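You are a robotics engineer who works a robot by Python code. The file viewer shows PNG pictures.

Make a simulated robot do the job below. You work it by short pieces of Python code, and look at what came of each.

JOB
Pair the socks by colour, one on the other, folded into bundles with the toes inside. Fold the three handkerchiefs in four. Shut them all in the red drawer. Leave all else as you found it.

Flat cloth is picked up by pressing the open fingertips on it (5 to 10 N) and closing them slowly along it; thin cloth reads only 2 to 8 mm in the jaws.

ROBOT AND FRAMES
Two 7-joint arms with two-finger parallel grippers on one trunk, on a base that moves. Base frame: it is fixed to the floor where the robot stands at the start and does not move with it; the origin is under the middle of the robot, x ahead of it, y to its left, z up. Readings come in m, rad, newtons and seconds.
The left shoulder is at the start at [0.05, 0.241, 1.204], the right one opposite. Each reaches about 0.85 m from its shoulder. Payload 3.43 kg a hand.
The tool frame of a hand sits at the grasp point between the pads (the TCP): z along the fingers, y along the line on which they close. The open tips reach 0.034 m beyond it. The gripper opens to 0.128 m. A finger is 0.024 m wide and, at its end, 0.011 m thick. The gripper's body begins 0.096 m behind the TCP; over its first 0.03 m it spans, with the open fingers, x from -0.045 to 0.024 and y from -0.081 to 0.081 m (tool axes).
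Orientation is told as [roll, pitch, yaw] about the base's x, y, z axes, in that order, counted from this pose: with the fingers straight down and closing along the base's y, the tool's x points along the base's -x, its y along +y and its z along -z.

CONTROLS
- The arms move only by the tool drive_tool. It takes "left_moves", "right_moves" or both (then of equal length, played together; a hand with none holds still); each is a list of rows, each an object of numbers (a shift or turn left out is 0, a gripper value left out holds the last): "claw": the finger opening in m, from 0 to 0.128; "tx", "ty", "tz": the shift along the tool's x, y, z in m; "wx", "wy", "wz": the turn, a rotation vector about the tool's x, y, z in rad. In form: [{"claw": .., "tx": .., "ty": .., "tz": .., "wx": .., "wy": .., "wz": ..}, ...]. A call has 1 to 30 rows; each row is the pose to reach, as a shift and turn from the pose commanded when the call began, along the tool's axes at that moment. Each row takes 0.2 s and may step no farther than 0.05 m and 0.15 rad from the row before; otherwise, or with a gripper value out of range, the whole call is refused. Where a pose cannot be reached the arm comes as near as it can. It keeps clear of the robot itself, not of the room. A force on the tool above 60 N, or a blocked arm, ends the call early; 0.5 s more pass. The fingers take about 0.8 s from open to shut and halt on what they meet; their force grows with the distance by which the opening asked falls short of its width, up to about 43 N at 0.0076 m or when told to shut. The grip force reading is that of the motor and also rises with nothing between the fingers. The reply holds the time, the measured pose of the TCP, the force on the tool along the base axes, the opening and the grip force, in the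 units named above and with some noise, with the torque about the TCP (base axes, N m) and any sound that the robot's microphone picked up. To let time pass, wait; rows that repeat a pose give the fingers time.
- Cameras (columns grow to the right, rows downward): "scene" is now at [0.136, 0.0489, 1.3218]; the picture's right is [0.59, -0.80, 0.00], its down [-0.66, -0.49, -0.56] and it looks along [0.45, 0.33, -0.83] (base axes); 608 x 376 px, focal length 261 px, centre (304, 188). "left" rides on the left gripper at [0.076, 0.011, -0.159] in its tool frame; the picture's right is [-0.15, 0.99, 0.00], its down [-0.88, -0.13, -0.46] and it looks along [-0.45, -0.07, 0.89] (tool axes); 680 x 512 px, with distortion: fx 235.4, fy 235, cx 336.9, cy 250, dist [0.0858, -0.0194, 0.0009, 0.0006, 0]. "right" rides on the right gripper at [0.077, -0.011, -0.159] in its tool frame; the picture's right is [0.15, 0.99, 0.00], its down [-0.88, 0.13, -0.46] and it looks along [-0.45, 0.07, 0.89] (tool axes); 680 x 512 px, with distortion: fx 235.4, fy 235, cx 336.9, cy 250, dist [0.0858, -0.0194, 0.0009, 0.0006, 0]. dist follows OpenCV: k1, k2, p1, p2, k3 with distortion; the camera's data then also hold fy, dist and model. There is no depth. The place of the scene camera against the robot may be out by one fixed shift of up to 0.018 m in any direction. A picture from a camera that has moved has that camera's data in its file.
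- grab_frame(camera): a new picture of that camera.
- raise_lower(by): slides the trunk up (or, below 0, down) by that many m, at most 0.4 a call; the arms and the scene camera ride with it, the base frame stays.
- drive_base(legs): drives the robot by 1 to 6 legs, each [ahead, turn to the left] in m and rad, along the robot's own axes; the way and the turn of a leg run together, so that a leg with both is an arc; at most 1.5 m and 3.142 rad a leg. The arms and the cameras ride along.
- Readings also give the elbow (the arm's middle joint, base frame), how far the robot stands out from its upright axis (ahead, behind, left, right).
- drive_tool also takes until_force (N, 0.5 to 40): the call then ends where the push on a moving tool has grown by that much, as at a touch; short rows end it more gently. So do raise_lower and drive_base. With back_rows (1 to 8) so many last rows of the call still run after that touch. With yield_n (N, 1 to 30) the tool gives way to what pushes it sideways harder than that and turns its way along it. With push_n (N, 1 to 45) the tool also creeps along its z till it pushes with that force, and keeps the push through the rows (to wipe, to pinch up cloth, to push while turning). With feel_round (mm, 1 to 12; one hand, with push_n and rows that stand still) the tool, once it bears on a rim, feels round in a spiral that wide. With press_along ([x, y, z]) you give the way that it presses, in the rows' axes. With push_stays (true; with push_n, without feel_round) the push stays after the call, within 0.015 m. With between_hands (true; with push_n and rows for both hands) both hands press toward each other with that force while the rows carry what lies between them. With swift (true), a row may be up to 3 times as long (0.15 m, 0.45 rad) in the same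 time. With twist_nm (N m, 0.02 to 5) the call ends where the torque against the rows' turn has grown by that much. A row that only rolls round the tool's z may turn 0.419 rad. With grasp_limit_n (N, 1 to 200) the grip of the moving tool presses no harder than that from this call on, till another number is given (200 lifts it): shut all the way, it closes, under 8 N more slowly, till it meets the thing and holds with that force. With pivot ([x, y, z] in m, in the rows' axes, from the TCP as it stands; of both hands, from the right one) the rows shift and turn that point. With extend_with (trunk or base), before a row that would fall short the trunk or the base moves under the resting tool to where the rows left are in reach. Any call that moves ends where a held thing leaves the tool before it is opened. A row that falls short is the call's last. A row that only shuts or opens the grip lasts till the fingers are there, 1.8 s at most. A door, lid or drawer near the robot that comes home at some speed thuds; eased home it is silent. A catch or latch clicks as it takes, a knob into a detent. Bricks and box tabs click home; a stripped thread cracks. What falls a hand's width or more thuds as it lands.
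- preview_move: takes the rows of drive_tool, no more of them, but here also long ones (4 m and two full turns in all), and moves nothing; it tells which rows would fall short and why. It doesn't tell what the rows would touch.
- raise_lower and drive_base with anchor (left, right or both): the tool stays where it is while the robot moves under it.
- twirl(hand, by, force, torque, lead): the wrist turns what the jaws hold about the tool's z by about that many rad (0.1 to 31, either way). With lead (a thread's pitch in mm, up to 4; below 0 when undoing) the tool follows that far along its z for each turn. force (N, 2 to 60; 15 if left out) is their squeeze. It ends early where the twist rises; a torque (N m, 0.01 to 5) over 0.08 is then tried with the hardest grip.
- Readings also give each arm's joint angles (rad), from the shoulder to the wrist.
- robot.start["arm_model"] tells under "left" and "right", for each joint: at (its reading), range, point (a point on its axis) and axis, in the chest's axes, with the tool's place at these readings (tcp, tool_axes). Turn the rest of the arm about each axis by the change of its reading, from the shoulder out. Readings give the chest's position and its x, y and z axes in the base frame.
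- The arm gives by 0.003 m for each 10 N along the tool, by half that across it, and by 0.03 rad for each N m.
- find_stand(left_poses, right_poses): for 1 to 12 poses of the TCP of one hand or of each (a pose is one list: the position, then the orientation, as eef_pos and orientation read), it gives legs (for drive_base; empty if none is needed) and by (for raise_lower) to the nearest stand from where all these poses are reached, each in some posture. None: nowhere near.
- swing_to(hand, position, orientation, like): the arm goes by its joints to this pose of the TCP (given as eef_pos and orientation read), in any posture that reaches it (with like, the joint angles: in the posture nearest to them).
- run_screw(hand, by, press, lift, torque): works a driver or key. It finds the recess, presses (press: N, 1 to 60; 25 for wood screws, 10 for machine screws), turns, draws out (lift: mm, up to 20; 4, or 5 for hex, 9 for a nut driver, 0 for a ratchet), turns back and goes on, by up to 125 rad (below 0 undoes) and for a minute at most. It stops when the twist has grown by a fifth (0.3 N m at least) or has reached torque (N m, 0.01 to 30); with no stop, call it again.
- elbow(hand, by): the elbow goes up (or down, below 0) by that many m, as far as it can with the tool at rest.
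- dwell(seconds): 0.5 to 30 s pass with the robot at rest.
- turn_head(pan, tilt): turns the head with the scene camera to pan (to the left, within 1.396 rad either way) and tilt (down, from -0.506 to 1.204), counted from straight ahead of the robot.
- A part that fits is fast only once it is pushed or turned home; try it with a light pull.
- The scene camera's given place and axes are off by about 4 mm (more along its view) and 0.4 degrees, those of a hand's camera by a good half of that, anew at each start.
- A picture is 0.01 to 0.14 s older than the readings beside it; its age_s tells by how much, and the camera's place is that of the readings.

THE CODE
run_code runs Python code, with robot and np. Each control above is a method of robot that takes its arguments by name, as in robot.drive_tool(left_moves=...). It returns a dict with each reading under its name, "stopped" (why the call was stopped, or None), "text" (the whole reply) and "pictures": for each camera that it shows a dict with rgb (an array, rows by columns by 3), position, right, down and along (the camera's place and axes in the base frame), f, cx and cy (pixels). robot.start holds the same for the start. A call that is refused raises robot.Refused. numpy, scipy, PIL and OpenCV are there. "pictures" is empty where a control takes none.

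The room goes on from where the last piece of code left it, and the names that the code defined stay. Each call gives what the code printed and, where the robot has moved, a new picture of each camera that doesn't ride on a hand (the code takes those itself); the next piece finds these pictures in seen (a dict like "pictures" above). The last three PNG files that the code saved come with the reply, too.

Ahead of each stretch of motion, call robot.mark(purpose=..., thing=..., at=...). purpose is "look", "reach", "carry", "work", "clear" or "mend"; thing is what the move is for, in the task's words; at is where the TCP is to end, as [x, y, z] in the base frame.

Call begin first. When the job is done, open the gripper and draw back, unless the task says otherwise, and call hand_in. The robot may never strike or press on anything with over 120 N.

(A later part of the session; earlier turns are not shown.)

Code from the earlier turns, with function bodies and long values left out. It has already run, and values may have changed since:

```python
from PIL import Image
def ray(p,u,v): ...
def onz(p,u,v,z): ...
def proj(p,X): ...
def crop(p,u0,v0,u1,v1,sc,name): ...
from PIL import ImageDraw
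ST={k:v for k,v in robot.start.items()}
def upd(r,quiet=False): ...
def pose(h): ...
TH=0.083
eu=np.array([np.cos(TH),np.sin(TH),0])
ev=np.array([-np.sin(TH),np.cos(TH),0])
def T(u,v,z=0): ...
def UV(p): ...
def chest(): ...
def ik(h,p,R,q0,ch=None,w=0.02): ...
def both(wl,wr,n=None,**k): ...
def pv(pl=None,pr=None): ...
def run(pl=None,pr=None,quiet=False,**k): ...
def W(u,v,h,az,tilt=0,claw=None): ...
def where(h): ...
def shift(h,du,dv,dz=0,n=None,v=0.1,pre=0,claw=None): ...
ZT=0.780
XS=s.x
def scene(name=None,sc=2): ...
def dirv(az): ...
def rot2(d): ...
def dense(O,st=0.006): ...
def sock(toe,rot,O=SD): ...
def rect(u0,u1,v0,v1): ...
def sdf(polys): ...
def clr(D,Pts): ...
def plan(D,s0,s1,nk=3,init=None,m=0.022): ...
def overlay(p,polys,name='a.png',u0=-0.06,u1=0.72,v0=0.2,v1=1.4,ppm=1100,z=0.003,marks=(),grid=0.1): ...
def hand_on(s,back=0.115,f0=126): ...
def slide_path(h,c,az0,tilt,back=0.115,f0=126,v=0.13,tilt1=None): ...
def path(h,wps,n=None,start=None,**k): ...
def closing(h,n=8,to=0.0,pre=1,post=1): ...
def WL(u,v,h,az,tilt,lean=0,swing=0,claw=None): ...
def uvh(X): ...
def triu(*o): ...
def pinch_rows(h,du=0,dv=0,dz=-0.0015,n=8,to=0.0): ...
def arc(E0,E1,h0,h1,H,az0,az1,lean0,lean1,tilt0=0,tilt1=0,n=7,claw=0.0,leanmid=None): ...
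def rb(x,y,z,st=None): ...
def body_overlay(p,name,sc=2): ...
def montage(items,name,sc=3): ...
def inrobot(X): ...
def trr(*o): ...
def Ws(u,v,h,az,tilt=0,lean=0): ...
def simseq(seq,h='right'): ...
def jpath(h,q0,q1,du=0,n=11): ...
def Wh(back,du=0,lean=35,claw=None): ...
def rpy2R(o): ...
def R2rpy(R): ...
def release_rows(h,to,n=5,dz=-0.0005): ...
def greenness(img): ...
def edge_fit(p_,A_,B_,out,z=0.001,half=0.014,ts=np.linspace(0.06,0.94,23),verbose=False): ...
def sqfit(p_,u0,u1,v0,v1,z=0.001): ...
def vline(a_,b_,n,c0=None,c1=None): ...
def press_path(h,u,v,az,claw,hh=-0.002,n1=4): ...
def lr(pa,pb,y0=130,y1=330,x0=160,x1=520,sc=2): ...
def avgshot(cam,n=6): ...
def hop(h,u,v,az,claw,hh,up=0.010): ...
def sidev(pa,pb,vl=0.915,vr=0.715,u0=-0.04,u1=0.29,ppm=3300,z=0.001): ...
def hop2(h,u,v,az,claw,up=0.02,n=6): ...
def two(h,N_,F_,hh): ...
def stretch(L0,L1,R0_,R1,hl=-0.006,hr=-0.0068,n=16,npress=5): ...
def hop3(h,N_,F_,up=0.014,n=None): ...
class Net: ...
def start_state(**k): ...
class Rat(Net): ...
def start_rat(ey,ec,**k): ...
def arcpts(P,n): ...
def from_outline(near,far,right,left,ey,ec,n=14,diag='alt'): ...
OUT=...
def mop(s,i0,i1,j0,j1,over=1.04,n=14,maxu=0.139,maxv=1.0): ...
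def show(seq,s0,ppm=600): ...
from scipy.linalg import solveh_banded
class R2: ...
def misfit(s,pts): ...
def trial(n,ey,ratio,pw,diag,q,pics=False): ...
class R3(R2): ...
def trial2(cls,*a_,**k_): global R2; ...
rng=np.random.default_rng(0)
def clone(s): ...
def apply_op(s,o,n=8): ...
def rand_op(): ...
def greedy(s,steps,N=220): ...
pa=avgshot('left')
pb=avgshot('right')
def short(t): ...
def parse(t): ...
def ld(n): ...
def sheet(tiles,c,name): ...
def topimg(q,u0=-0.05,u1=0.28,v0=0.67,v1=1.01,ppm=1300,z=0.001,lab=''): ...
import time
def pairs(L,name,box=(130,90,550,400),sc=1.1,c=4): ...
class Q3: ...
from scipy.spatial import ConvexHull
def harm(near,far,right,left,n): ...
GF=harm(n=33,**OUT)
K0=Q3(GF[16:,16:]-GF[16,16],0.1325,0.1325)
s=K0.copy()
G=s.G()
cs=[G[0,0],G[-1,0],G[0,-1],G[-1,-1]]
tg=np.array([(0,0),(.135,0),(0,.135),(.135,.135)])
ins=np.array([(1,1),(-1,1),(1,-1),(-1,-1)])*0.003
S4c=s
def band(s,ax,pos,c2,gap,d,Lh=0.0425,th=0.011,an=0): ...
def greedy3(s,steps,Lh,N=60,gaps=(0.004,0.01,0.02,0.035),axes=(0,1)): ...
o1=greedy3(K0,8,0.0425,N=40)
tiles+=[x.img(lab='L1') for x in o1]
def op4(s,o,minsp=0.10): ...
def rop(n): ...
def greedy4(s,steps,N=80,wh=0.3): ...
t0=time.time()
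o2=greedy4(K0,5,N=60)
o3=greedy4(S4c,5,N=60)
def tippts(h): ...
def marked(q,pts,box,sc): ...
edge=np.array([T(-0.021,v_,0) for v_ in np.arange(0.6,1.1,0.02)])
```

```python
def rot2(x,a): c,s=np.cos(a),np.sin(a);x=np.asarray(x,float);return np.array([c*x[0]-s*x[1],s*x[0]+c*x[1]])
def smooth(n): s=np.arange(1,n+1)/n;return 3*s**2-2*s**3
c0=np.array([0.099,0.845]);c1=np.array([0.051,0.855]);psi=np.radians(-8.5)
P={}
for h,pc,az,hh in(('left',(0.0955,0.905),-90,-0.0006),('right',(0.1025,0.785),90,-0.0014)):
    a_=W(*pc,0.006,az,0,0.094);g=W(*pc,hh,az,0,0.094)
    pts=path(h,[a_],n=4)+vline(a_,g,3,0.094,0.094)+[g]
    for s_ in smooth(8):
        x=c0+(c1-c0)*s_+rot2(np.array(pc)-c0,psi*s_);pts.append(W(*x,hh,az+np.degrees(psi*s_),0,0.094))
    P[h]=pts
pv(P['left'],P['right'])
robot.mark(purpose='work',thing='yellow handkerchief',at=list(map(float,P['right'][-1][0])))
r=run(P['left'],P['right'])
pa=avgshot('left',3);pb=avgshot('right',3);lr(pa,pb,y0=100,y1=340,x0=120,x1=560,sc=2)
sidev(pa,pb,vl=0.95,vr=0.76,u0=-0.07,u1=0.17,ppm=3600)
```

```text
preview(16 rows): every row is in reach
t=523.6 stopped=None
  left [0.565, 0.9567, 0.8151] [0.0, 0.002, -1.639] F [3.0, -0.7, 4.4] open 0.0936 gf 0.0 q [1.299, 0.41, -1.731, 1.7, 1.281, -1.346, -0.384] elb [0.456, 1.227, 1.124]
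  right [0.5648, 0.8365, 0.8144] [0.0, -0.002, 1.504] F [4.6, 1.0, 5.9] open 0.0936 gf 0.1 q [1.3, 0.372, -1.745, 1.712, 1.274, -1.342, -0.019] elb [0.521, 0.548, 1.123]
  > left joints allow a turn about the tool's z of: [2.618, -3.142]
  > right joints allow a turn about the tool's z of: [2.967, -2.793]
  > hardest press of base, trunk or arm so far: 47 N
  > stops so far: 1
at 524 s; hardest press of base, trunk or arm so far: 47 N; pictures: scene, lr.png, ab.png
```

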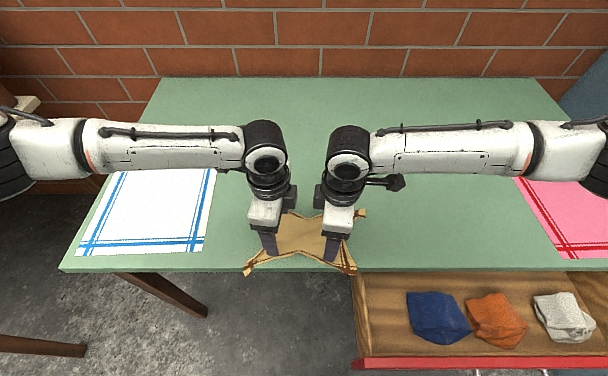

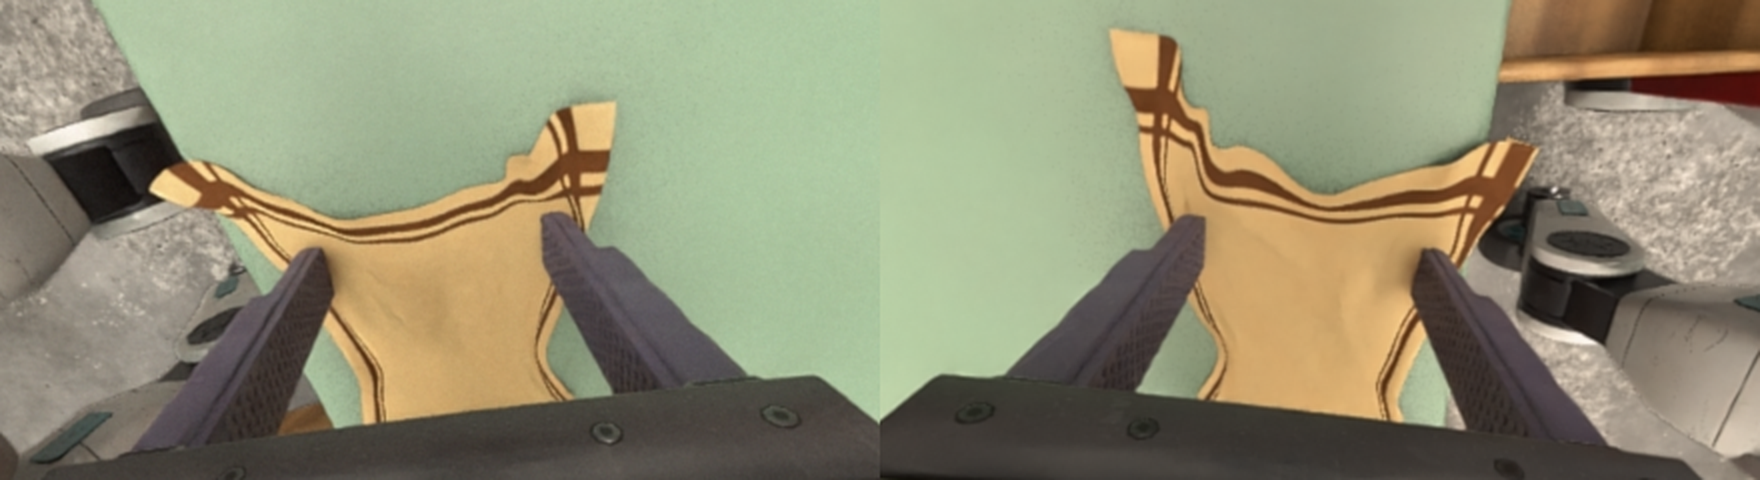

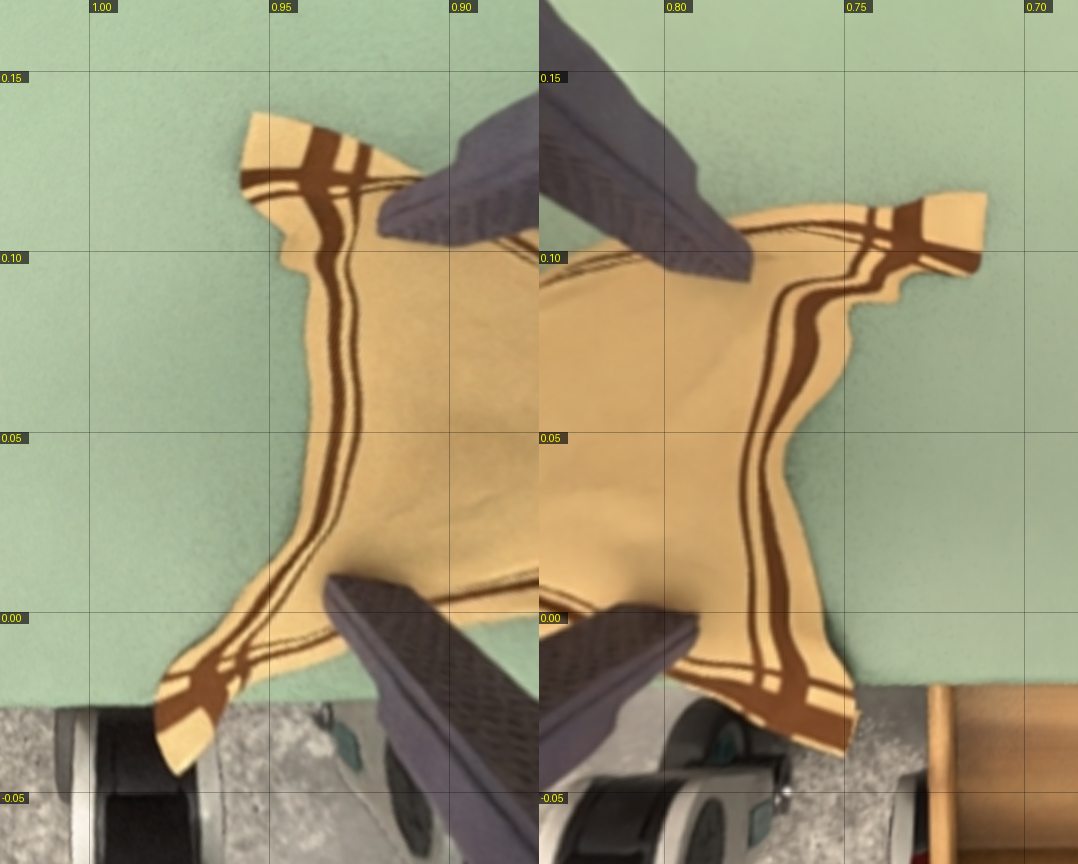

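```python
SG={'left':-1,'right':1}
def LP(h,u,v,hh,o,al=38,yaw=0,claw=None):
    """lower pad's tip edge at (u,v,hh), opening o, fingers leaned forward by al"""
    a=np.radians(al);d=rot2((np.cos(a)*o/2,0),np.radians(yaw))
    return WL(u+d[0],v+d[1],hh+np.sin(a)*o/2,SG[h]*90+yaw,0,SG[h]*al,claw=o if claw is None else claw)
def CP(h,u,v,hh,al,claw=None,yaw=0): return WL(u,v,hh,SG[h]*90+yaw,0,SG[h]*al,claw=claw)
EDG={'left':-0.0255,'right':-0.0203};VG={'left':0.972,'right':0.760}
P={}
for h in('left','right'):
    p_,R_=pose(h);e=EDG[h];v_=VG[h]
    up=(p_+[0,0,0.012],R_,0.094)
    P[h]=[(p_+[0,0,0.005],R_,0.094),up]+path(h,[LP(h,e-0.035,(v_*3+where(h)[1])/4,0.014,0.06,24),LP(h,e-0.036,v_,0.0,0.047,38),LP(h,e-0.022,v_,-0.020,0.045,38)],n=12,start=up[:2],claw0=0.094)
pv(P['left'],P['right'])
for h in P:
    print(h,[np.round(np.r_[uvh(x[0]+x[1]@[0,SG[h]*x[2]/2,0.034])[[0,2]],uvh(x[0]+x[1]@[0,-SG[h]*x[2]/2,0.034])[[0,2]]],3).tolist() for x in P[h][1::2]])
```

```text
preview(14 rows): left hand would fall short: row 12, 13, 14 (row 12: the arm would meet the robot's body; short by 0.01 m and 0.087 rad; no clear posture reaches the last pose from here; it does with the base -0.1 m ahead and 0.0 to the left; it does with the tool turned by [-0.017, 0.262, 0.0] rad about the base axes; with extend_with the robot looks for a place from which the rows are in reach)
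right hand would fall short: row 12, 13, 14 (row 12: the arm would meet the robot's body; short by 0.007 m and 0.07 rad; the last pose is in reach with the trunk moved by -0.35 m; with extend_with the robot looks for a place from which the rows are in reach)
left [[0.01, 0.013, 0.103, 0.013], [-0.009, 0.014, 0.078, 0.021], [-0.039, 0.015, 0.036, 0.031], [-0.057, 0.014, 0.004, 0.037], [-0.063, 0.012, -0.014, 0.039], [-0.062, 0.001, -0.024, 0.03], [-0.048, -0.02, -0.012, 0.008]]
right [[-0.001, 0.012, 0.092, 0.012], [-0.015, 0.014, 0.072, 0.02], [-0.039, 0.015, 0.036, 0.031], [-0.053, 0.014, 0.009, 0.037], [-0.058, 0.012, -0.009, 0.039], [-0.057, 0.001, -0.019, 0.03], [-0.042, -0.02, -0.007, 0.008]]
at 524 s; hardest press of base, trunk or arm so far: 47 N; pictures: scene
```

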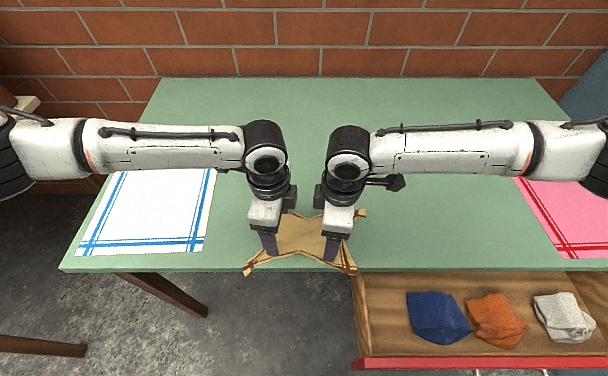

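```python
robot.mark(purpose='reach',thing='yellow handkerchief',at=list(map(float,LP('right',EDG['right']-0.022,VG['right'],-0.02,0.045,45)[0])))
r=run(shift('left',0,0,0.022,n=3),shift('right',0,0,0.022,n=3),quiet=True)
r=upd(robot.drive_base(legs=[[-0.147,0.0]]))
print(ST['robot x, y, heading'],uvh(ST['chest position']),where('left'),where('right'),np.degrees(TH))
P={}
for h in('left','right'):
    e=EDG[h];v_=VG[h]
    P[h]=path(h,[LP(h,e-0.045,v_,0.003,0.047,45),LP(h,e-0.024,v_,-0.019,0.045,45)],n=12)
pv(P['left'],P['right'])
```

```text
t=526.4 stopped=None
  left [0.4213, 0.9439, 0.8359] [0.0, 0.002, -1.639] F [-0.3, -1.2, 0.3] open 0.0936 gf 0.1 q [1.33, 0.422, -1.705, 1.733, 1.311, -1.382, -0.375] elb [0.314, 1.217, 1.134]
  right [0.4206, 0.8233, 0.8353] [0.0, -0.002, 1.506] F [2.2, -0.4, 0.4] open 0.0936 gf 0.0 q [1.332, 0.384, -1.717, 1.747, 1.307, -1.379, -0.012] elb [0.379, 0.532, 1.133]
  > hardest press of base, trunk or arm so far: 47 N
  > stops so far: 1
[0.016, 0.8353, 0.086] [-0.502  0.844  0.426] [-0.0882  0.9142  0.0219] [-0.0989  0.7941  0.0213] 4.755549699585833
preview(12 rows): every row is in reach
at 526 s; hardest press of base, trunk or arm so far: 47 N; pictures: scene
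```

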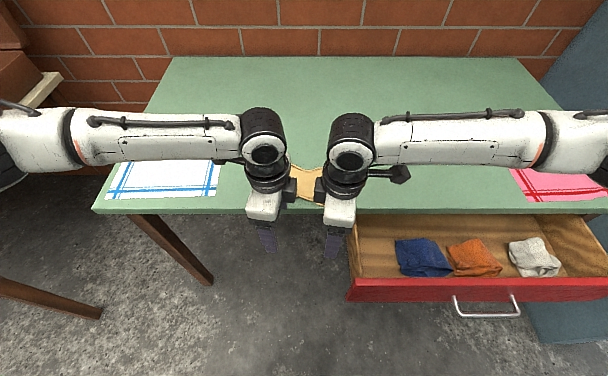

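```python
r=run(P['left'],P['right'])
pa=avgshot('left',3);pb=avgshot('right',3);lr(pa,pb,y0=170,y1=310,x0=260,x1=440,sc=5)
def tips(h):
    p_,R_=pose(h);o=ST[h+'_opening']/2;return uvh(p_+R_@[0,SG[h]*o,0.034]),uvh(p_+R_@[0,-SG[h]*o,0.034])
print(tips('left'),tips('right'))
```

```text
t=529.8 stopped=None
  left [0.4462, 1.0035, 0.8008] [0.785, 0.002, -1.487] F [0.7, -2.0, 1.9] open 0.0446 gf 0.0 q [1.121, 0.609, -1.969, 2.058, 0.094, -1.377, 0.302] elb [0.262, 1.266, 1.083]
  right [0.4692, 0.7926, 0.801] [-0.787, -0.003, 1.651] F [2.2, 0.5, 3.3] open 0.0446 gf 0.1 q [1.234, 0.426, -2.079, 1.988, 0.199, -1.415, 0.445] elb [0.364, 0.516, 1.1]
  > left joints allow a turn about the tool's z of: [3.84, -4.014]
  > right joints allow a turn about the tool's z of: [3.84, -3.84]
  > hardest press of base, trunk or arm so far: 47 N
  > stops so far: 1
(array([-0.05 ,  0.972, -0.019]), array([-0.019,  0.972,  0.013])) (array([-0.045,  0.76 , -0.019]), array([-0.013,  0.76 ,  0.013]))
at 530 s; hardest press of base, trunk or arm so far: 47 N; pictures: scene, lr.png
```

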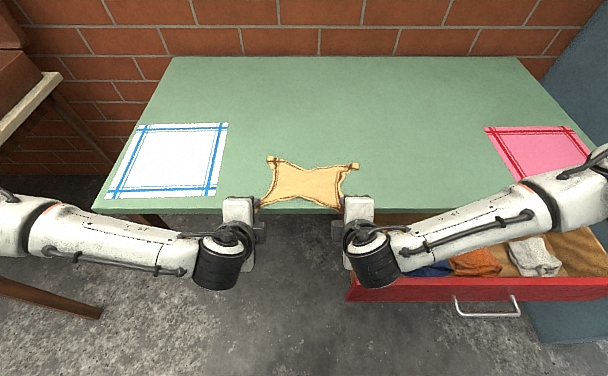

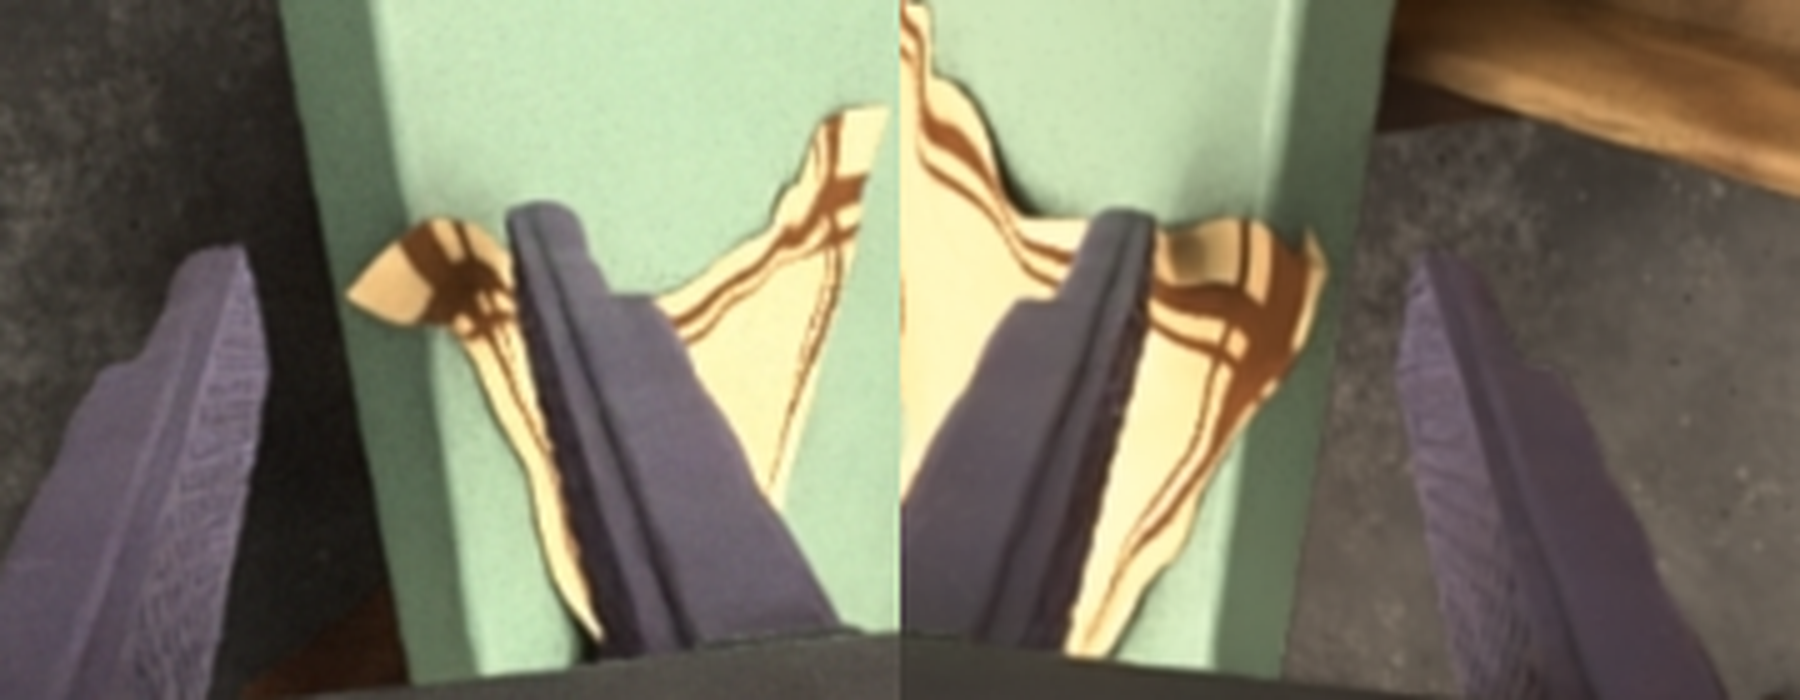

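```python
def px(box,sc,x,y): return (box[0]+x/sc-0.5,box[1]+y/sc-0.5)
box=(260,170,440,310)
def at_v(q,pix,v_):
    o,r=ray(q,*pix);t=(v_-UV(o)[1])/(r@ev);return uvh(o+t*r)
def at_h(q,pix,hh): return uvh(onz(q,*pix,ZT+hh))
def at_u(q,pix,u_):
    o,r=ray(q,*pix);t=(u_-UV(o)[0])/(r@eu);return uvh(o+t*r)
print('L edge',[at_h(pa,px(box,5,*x),0) for x in[(378,60),(400,200),(435,380),(470,640)]])
print('L lower',[at_u(pa,px(box,5,*x),-0.0245) for x in[(288,60),(410,670)]])
print('R edge',[at_h(pb,px(box,5,*x),0) for x in[(1295-900,60),(1278-900,200),(1240-900,480),(1218-900,650)]])
print('R lower',[at_u(pb,px(box,5,*x),-0.021) for x in[(1393-900,30),(1280-900,660)]])
print('NL tip',[at_h(pa,px(box,5,348,295),hh) for hh in(0,-0.004,-0.008)])
print('NR',[at_h(pb,px(box,5,1328-900,268),hh) for hh in(0,-0.004,-0.008)],[at_h(pb,px(box,5,1310-900,230),hh) for hh in(0,-0.008,-0.016)])
for h,q in(('left',pa),('right',pb)):
    e=np.array([T(EDG[h],v_,0) for v_ in np.arange(0.7,1.04,0.02)]);globals()['im'+h[0]]=marked(q,np.r_[tippts(h),e],box,5)
Image.fromarray(np.hstack([iml,imr])).save('lr.png')
```

```text
L edge [array([-0.031,  1.012,  0.   ]), array([-0.03 ,  0.988,  0.   ]), array([-0.028,  0.953,  0.   ]), array([-0.029,  0.893,  0.   ])]
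L lower [array([-0.024,  1.009, -0.031]), array([-0.025,  0.869, -0.026])]
R edge [array([-0.026,  0.719,  0.   ]), array([-0.027,  0.742,  0.   ]), array([-0.028,  0.797,  0.   ]), array([-0.029,  0.837,  0.   ])]
R lower [array([-0.021,  0.717, -0.03 ]), array([-0.021,  0.86 , -0.03 ])]
NL tip [array([-0.045,  0.977,  0.   ]), array([-0.042,  0.975, -0.004]), array([-0.039,  0.973, -0.008])]
NR [array([-0.04,  0.75,  0.  ]), array([-0.037,  0.751, -0.004]), array([-0.034,  0.753, -0.008])] [array([-0.035,  0.745,  0.   ]), array([-0.028,  0.748, -0.008]), array([-0.021,  0.752, -0.016])]
at 530 s; hardest press of base, trunk or arm so far: 47 N; pictures: lr.png
```

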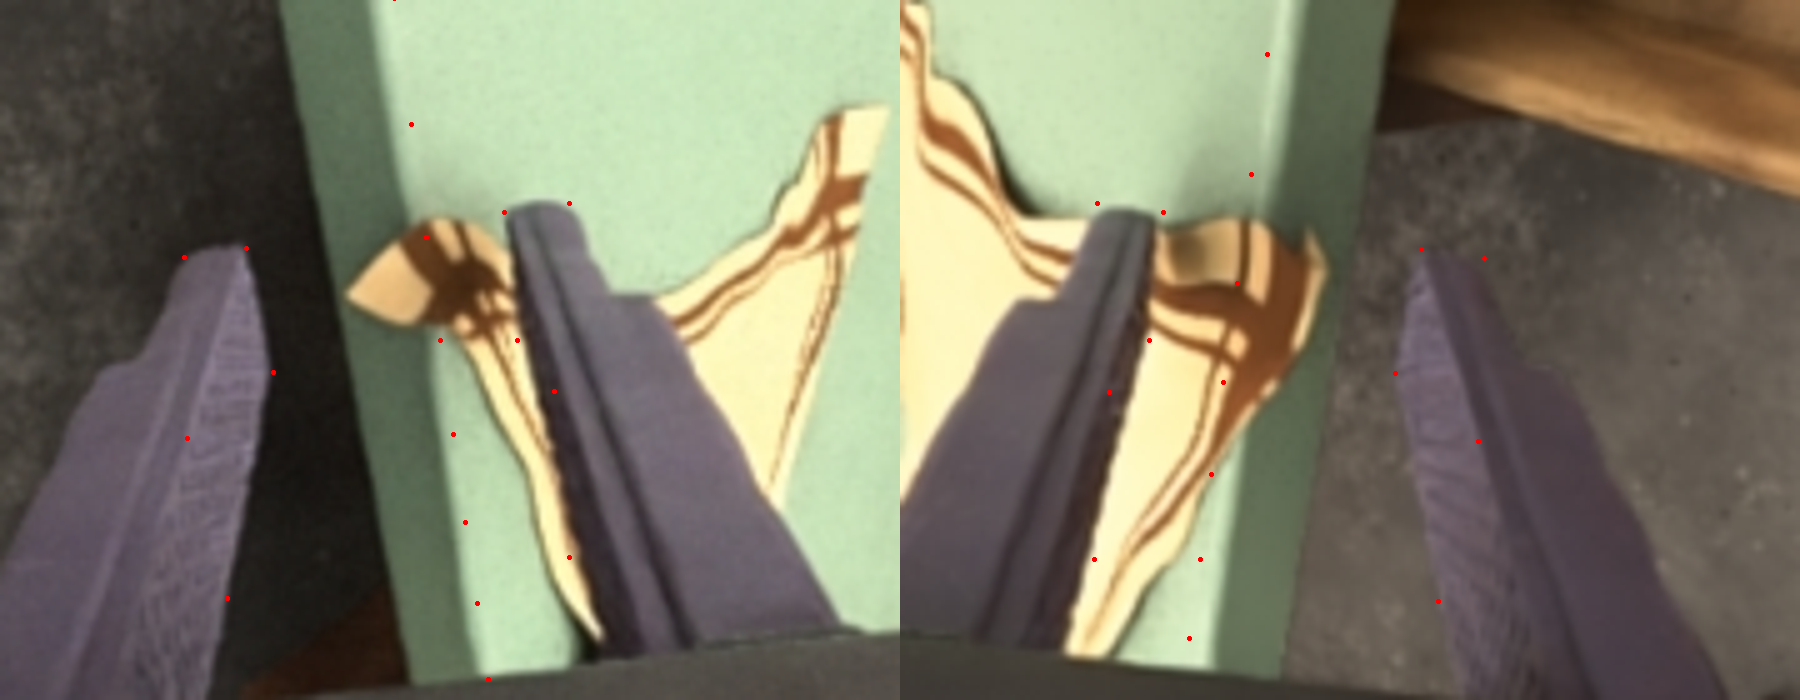

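```python
EDG={'left':-0.026,'right':-0.0235}
SC=[(-0.016,-0.018,0.041),(-0.010,-0.014,0.036),(-0.008,-0.009,0.028),(-0.007,-0.004,0.020),(-0.005,0.0,0.012),(-0.003,0.004,0.004),(-0.002,0.005,0.0)]
def scoop(h,v_,e=None,al=45):
    e=EDG[h] if e is None else e
    pts=[LP(h,e+a,v_,b,o,al) for a,b,o in SC];return pts+pts[-1:]*2
robot.mark(purpose='reach',thing='yellow handkerchief',at=list(map(float,scoop('right',VG['right'])[-1][0])))
r=run(scoop('left',VG['left']),scoop('right',VG['right']))
pa=avgshot('left',2);pb=avgshot('right',2);lr(pa,pb,y0=170,y1=310,x0=260,x1=440,sc=5)
```

```text
t=532.5 stopped=None
  left [0.4527, 1.0045, 0.8094] [0.792, -0.002, -1.485] F [1.4, -1.4, 1.7] open 0.0018 gf 43.2 q [1.134, 0.618, -1.953, 2.065, 0.11, -1.374, 0.286] elb [0.262, 1.269, 1.087]
  right [0.4726, 0.7936, 0.8091] [-0.785, 0.005, 1.651] F [0.8, 1.0, 2.8] open 0.0018 gf 43.2 q [1.25, 0.428, -2.063, 1.995, 0.229, -1.424, 0.422] elb [0.366, 0.516, 1.104]
  > left joints allow a turn about the tool's z of: [3.84, -4.014]
  > right joints allow a turn about the tool's z of: [3.84, -3.84]
  > hardest press of base, trunk or arm so far: 47 N
  > stops so far: 1
at 533 s; hardest press of base, trunk or arm so far: 47 N; pictures: scene, lr.png
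```

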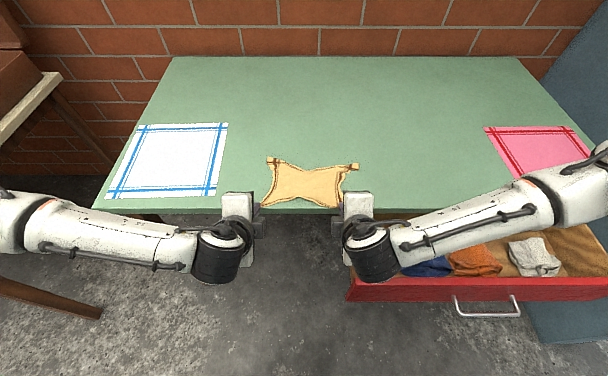

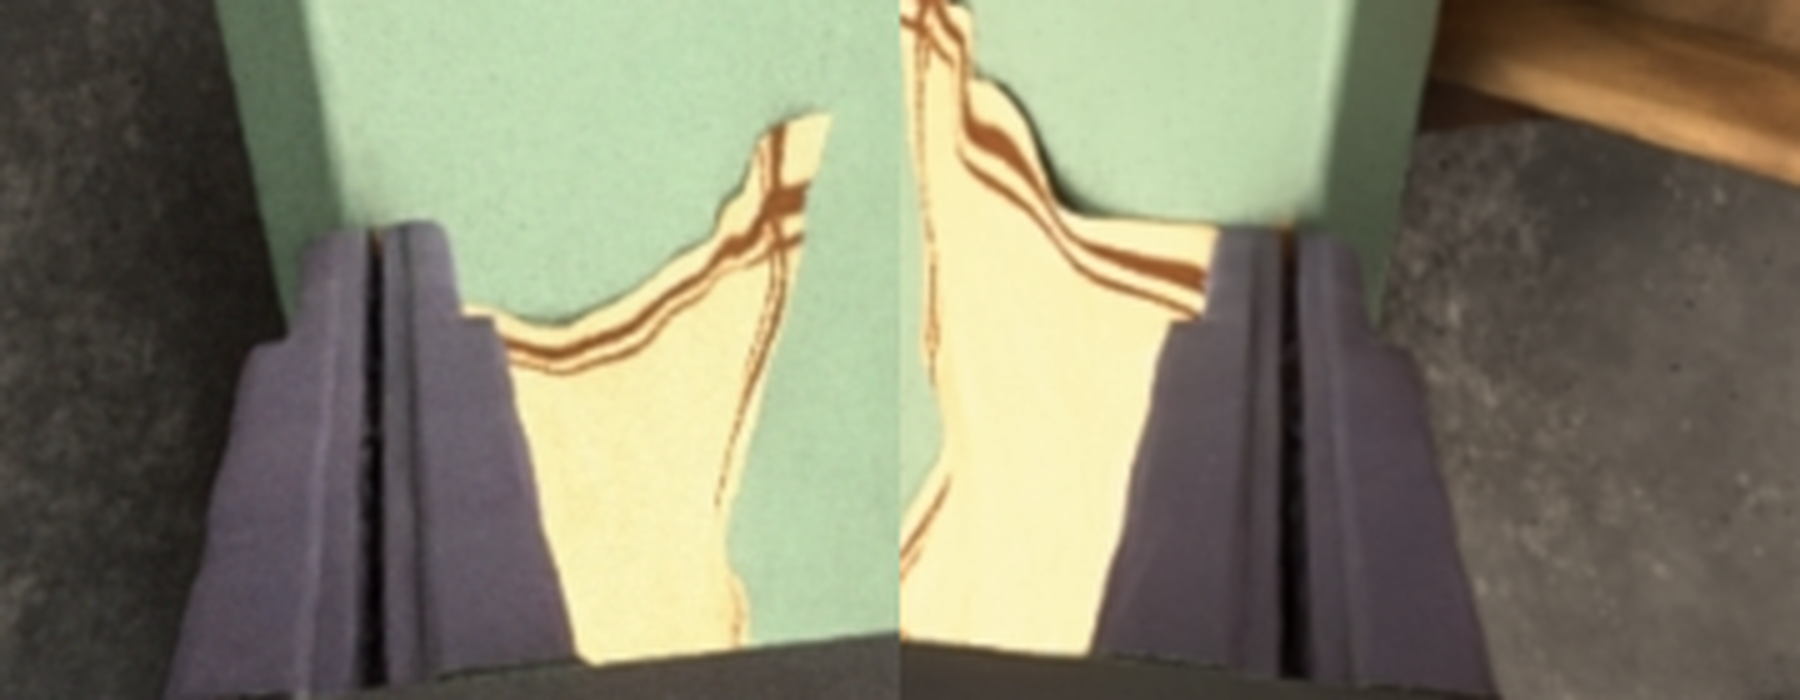

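```python
def reach(h,P_,dz=0,du=0):
    c,A=chest();q,e1,e2,el=ik(h,P_[0],P_[1],np.array(ST[h+'_joint angles']),ch=(c+[0,0,dz]+du*eu,A),w=0.002);return round(e1,4),round(q[3],2),round(q[5],2)
for dz in(0,-0.08,-0.15):
    for u_,al in((0.12,0),(0.10,0),(0.10,-10),(0.08,-10),(0.08,-20)):
        print(dz,u_,al,reach('left',CP('left',u_,0.96,0.006,al),dz),reach('left',CP('left',u_,0.90,0.006,al),dz))
for u_,al in((0.12,0),(0.10,0),(0.08,-10)):
    pl,pr=both([CP('left',0.03,0.96,0.06,20),CP('left',u_,0.96,0.006,al)],[CP('right',0.03,0.73,0.06,20),CP('right',u_,0.73,0.006,al)]);pv(pl,pr)
```

```text
0 0.12 0 (np.float64(0.0), np.float64(0.38), np.float64(-1.41)) (np.float64(0.0046), np.float64(0.13), np.float64(-1.34))
0 0.1 0 (np.float64(0.0), np.float64(0.69), np.float64(-1.46)) (np.float64(0.0), np.float64(0.45), np.float64(-1.43))
0 0.1 -10 (np.float64(0.0092), np.float64(0.13), np.float64(-1.46)) (np.float64(0.0154), np.float64(0.13), np.float64(-1.43))
0 0.08 -10 (np.float64(0.0012), np.float64(0.13), np.float64(-1.52)) (np.float64(0.0075), np.float64(0.13), np.float64(-1.48))
0 0.08 -20 (np.float64(0.0205), np.float64(0.13), np.float64(-1.55)) (np.float64(0.0264), np.float64(0.13), np.float64(-1.49))
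-0.08 0.12 0 (np.float64(0.0), np.float64(0.63), np.float64(-1.59)) (np.float64(0.0), np.float64(0.35), np.float64(-1.54))
-0.08 0.1 0 (np.float64(0.0), np.float64(0.85), np.float64(-1.61)) (np.float64(0.0), np.float64(0.68), np.float64(-1.6))
-0.08 0.1 -10 (np.float64(0.0031), np.float64(0.13), np.float64(-1.64)) (np.float64(0.0093), np.float64(0.13), np.float64(-1.6))
-0.08 0.08 -10 (np.float64(0.0), np.float64(0.53), np.float64(-1.73)) (np.float64(0.0014), np.float64(0.13), np.float64(-1.65))
-0.08 0.08 -20 (np.float64(0.0143), np.float64(0.13), np.float64(-1.71)) (np.float64(0.0202), np.float64(0.13), np.float64(-1.68))
-0.15 0.12 0 (np.float64(0.0), np.float64(0.68), np.float64(-1.71)) (np.float64(0.0), np.float64(0.45), np.float64(-1.67))
-0.15 0.1 0 (np.float64(0.0), np.float64(0.88), np.float64(-1.74)) (np.float64(0.0), np.float64(0.72), np.float64(-1.72))
-0.15 0.1 -10 (np.float64(0.0013), np.float64(0.13), np.float64(-1.76)) (np.float64(0.0076), np.float64(0.13), np.float64(-1.72))
-0.15 0.08 -10 (np.float64(0.0), np.float64(0.6), np.float64(-1.85)) (np.float64(0.0), np.float64(0.25), np.float64(-1.79))
-0.15 0.08 -20 (np.float64(0.0123), np.float64(0.13), np.float64(-1.84)) (np.float64(0.0184), np.float64(0.13), np.float64(-1.8))
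preview(10 rows): every row is in reach
preview(10 rows): every row is in reach
preview(11 rows): left hand would fall short: row 11 (row 11: the arm is stretched; short by 0.003 m and 0.017 rad; the last pose is in reach with the trunk moved by -0.05 m; with extend_with the robot looks for a place from which the rows are in reach)
at 533 s; hardest press of base, trunk or arm so far: 47 N; pictures: scene
```

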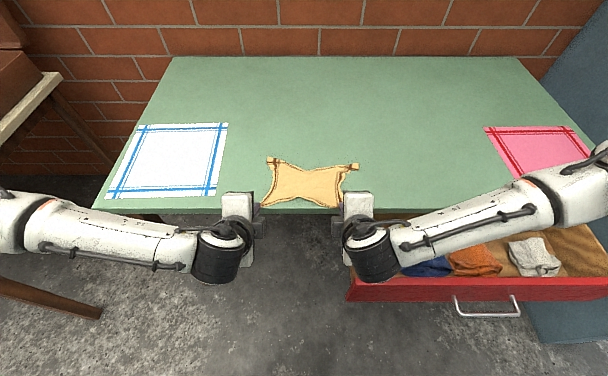

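```python
pl,pr=both([CP('left',-0.024,0.970,0.035,36),CP('left',0.005,0.964,0.066,18),CP('left',0.03,0.960,0.068,8)],[CP('right',-0.024,0.757,0.030,36),CP('right',-0.004,0.750,0.055,18),CP('right',0.015,0.744,0.057,8)],n=12)
pv(pl,pr)
robot.mark(purpose='work',thing='yellow handkerchief',at=list(map(float,CP('right',0.09,0.728,0.006,0)[0])))
r=run(pl,pr)
pa=avgshot('left',2);pb=avgshot('right',2);lr(pa,pb,y0=130,y1=330,x0=200,x1=500,sc=3)
sidev(pa,pb,vl=0.95,vr=0.76,u0=-0.07,u1=0.17,ppm=3600)
ps=avgshot('scene',3);crop(ps,230,120,400,240,6,'c.png')
```

```text
preview(12 rows): every row is in reach
t=535.5 stopped=None
  left [0.5309, 0.9983, 0.881] [0.133, 0.0, -1.492] F [0.2, 0.9, 0.7] open 0.0018 gf 43.2 q [1.45, 0.456, -1.682, 1.496, 1.356, -1.333, -0.503] elb [0.315, 1.227, 1.1679]
  right [0.5338, 0.7826, 0.8705] [-0.141, 0.0, 1.662] F [4.0, 0.9, 4.0] open 0.0018 gf 42.9 q [1.51, 0.44, -1.806, 1.557, 1.384, -1.251, -0.403] elb [0.382, 0.515, 1.183]
  > left joints allow a turn about the tool's z of: [2.443, -4.363]
  > right joints allow a turn about the tool's z of: [3.491, -2.618]
  > hardest press of base, trunk or arm so far: 47 N
  > stops so far: 1
at 536 s; hardest press of base, trunk or arm so far: 47 N; pictures: scene, lr.png, ab.png, c.png
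```

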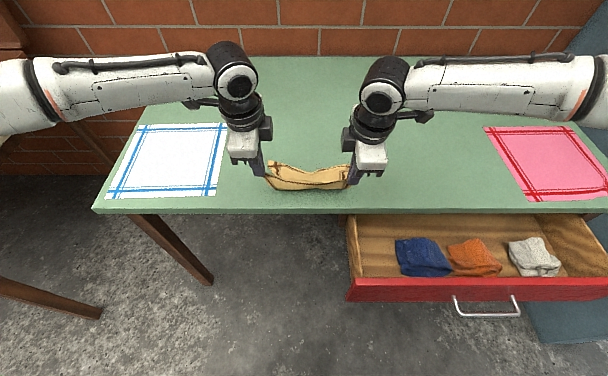

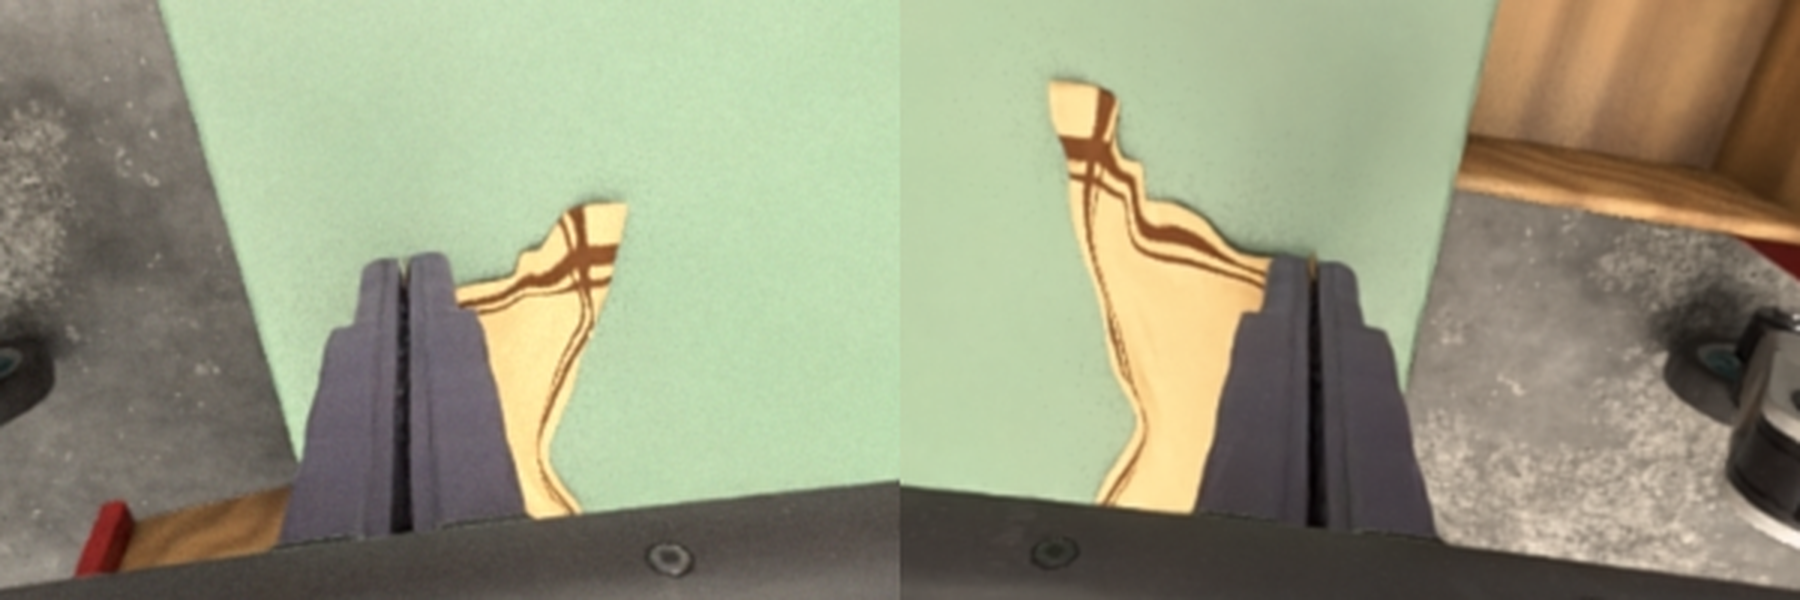

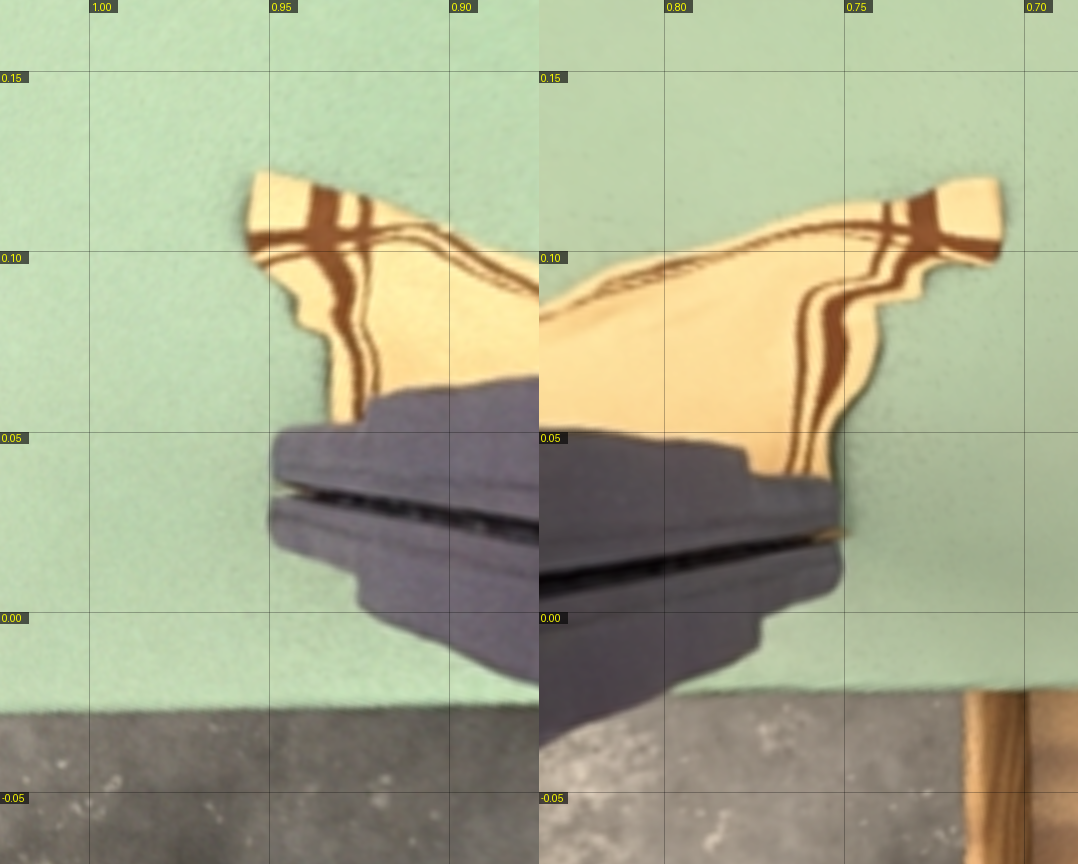

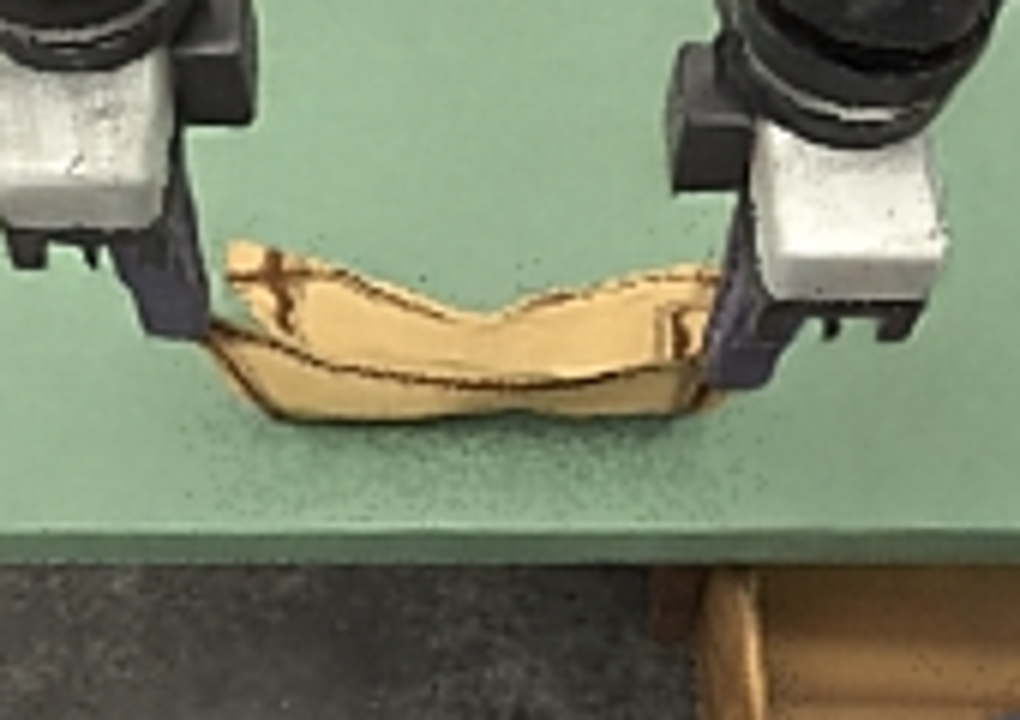

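```python
pl,pr=both([CP('left',0.07,0.954,0.053,2),CP('left',0.097,0.949,0.027,0),CP('left',0.106,0.947,0.008,0)],[CP('right',0.06,0.735,0.047,2),CP('right',0.090,0.729,0.025,0),CP('right',0.099,0.727,0.008,0)],n=10)
pv(pl,pr)
r=run(pl,pr)
pa=avgshot('left',2);pb=avgshot('right',2);lr(pa,pb,y0=130,y1=330,x0=200,x1=500,sc=3)
sidev(pa,pb,vl=0.93,vr=0.75,u0=-0.03,u1=0.19,ppm=3600)
ps=avgshot('scene',3);crop(ps,230,120,400,240,6,'c.png')
```

```text
preview(10 rows): every row is in reach
t=538.1 stopped=None
  left [0.6124, 0.9932, 0.8225] [0.004, 0.0, -1.487] F [2.3, -0.3, 1.4] open 0.0018 gf 43.2 q [1.328, 0.052, -1.62, 0.593, 1.482, -1.333, -1.019] elb [0.343, 1.107, 1.13]
  right [0.6228, 0.7724, 0.8215] [0.0, -0.005, 1.655] F [1.7, 1.0, 4.0] open 0.0018 gf 42.4 q [1.363, 0.159, -1.717, 0.75, 1.564, -1.295, -0.958] elb [0.389, 0.601, 1.138]
  > left joints allow a turn about the tool's z of: [1.92, -4.014]
  > right joints allow a turn about the tool's z of: [3.84, -1.92]
  > hardest press of base, trunk or arm so far: 47 N
  > stops so far: 1
at 538 s; hardest press of base, trunk or arm so far: 47 N; pictures: scene, lr.png, ab.png, c.png
```

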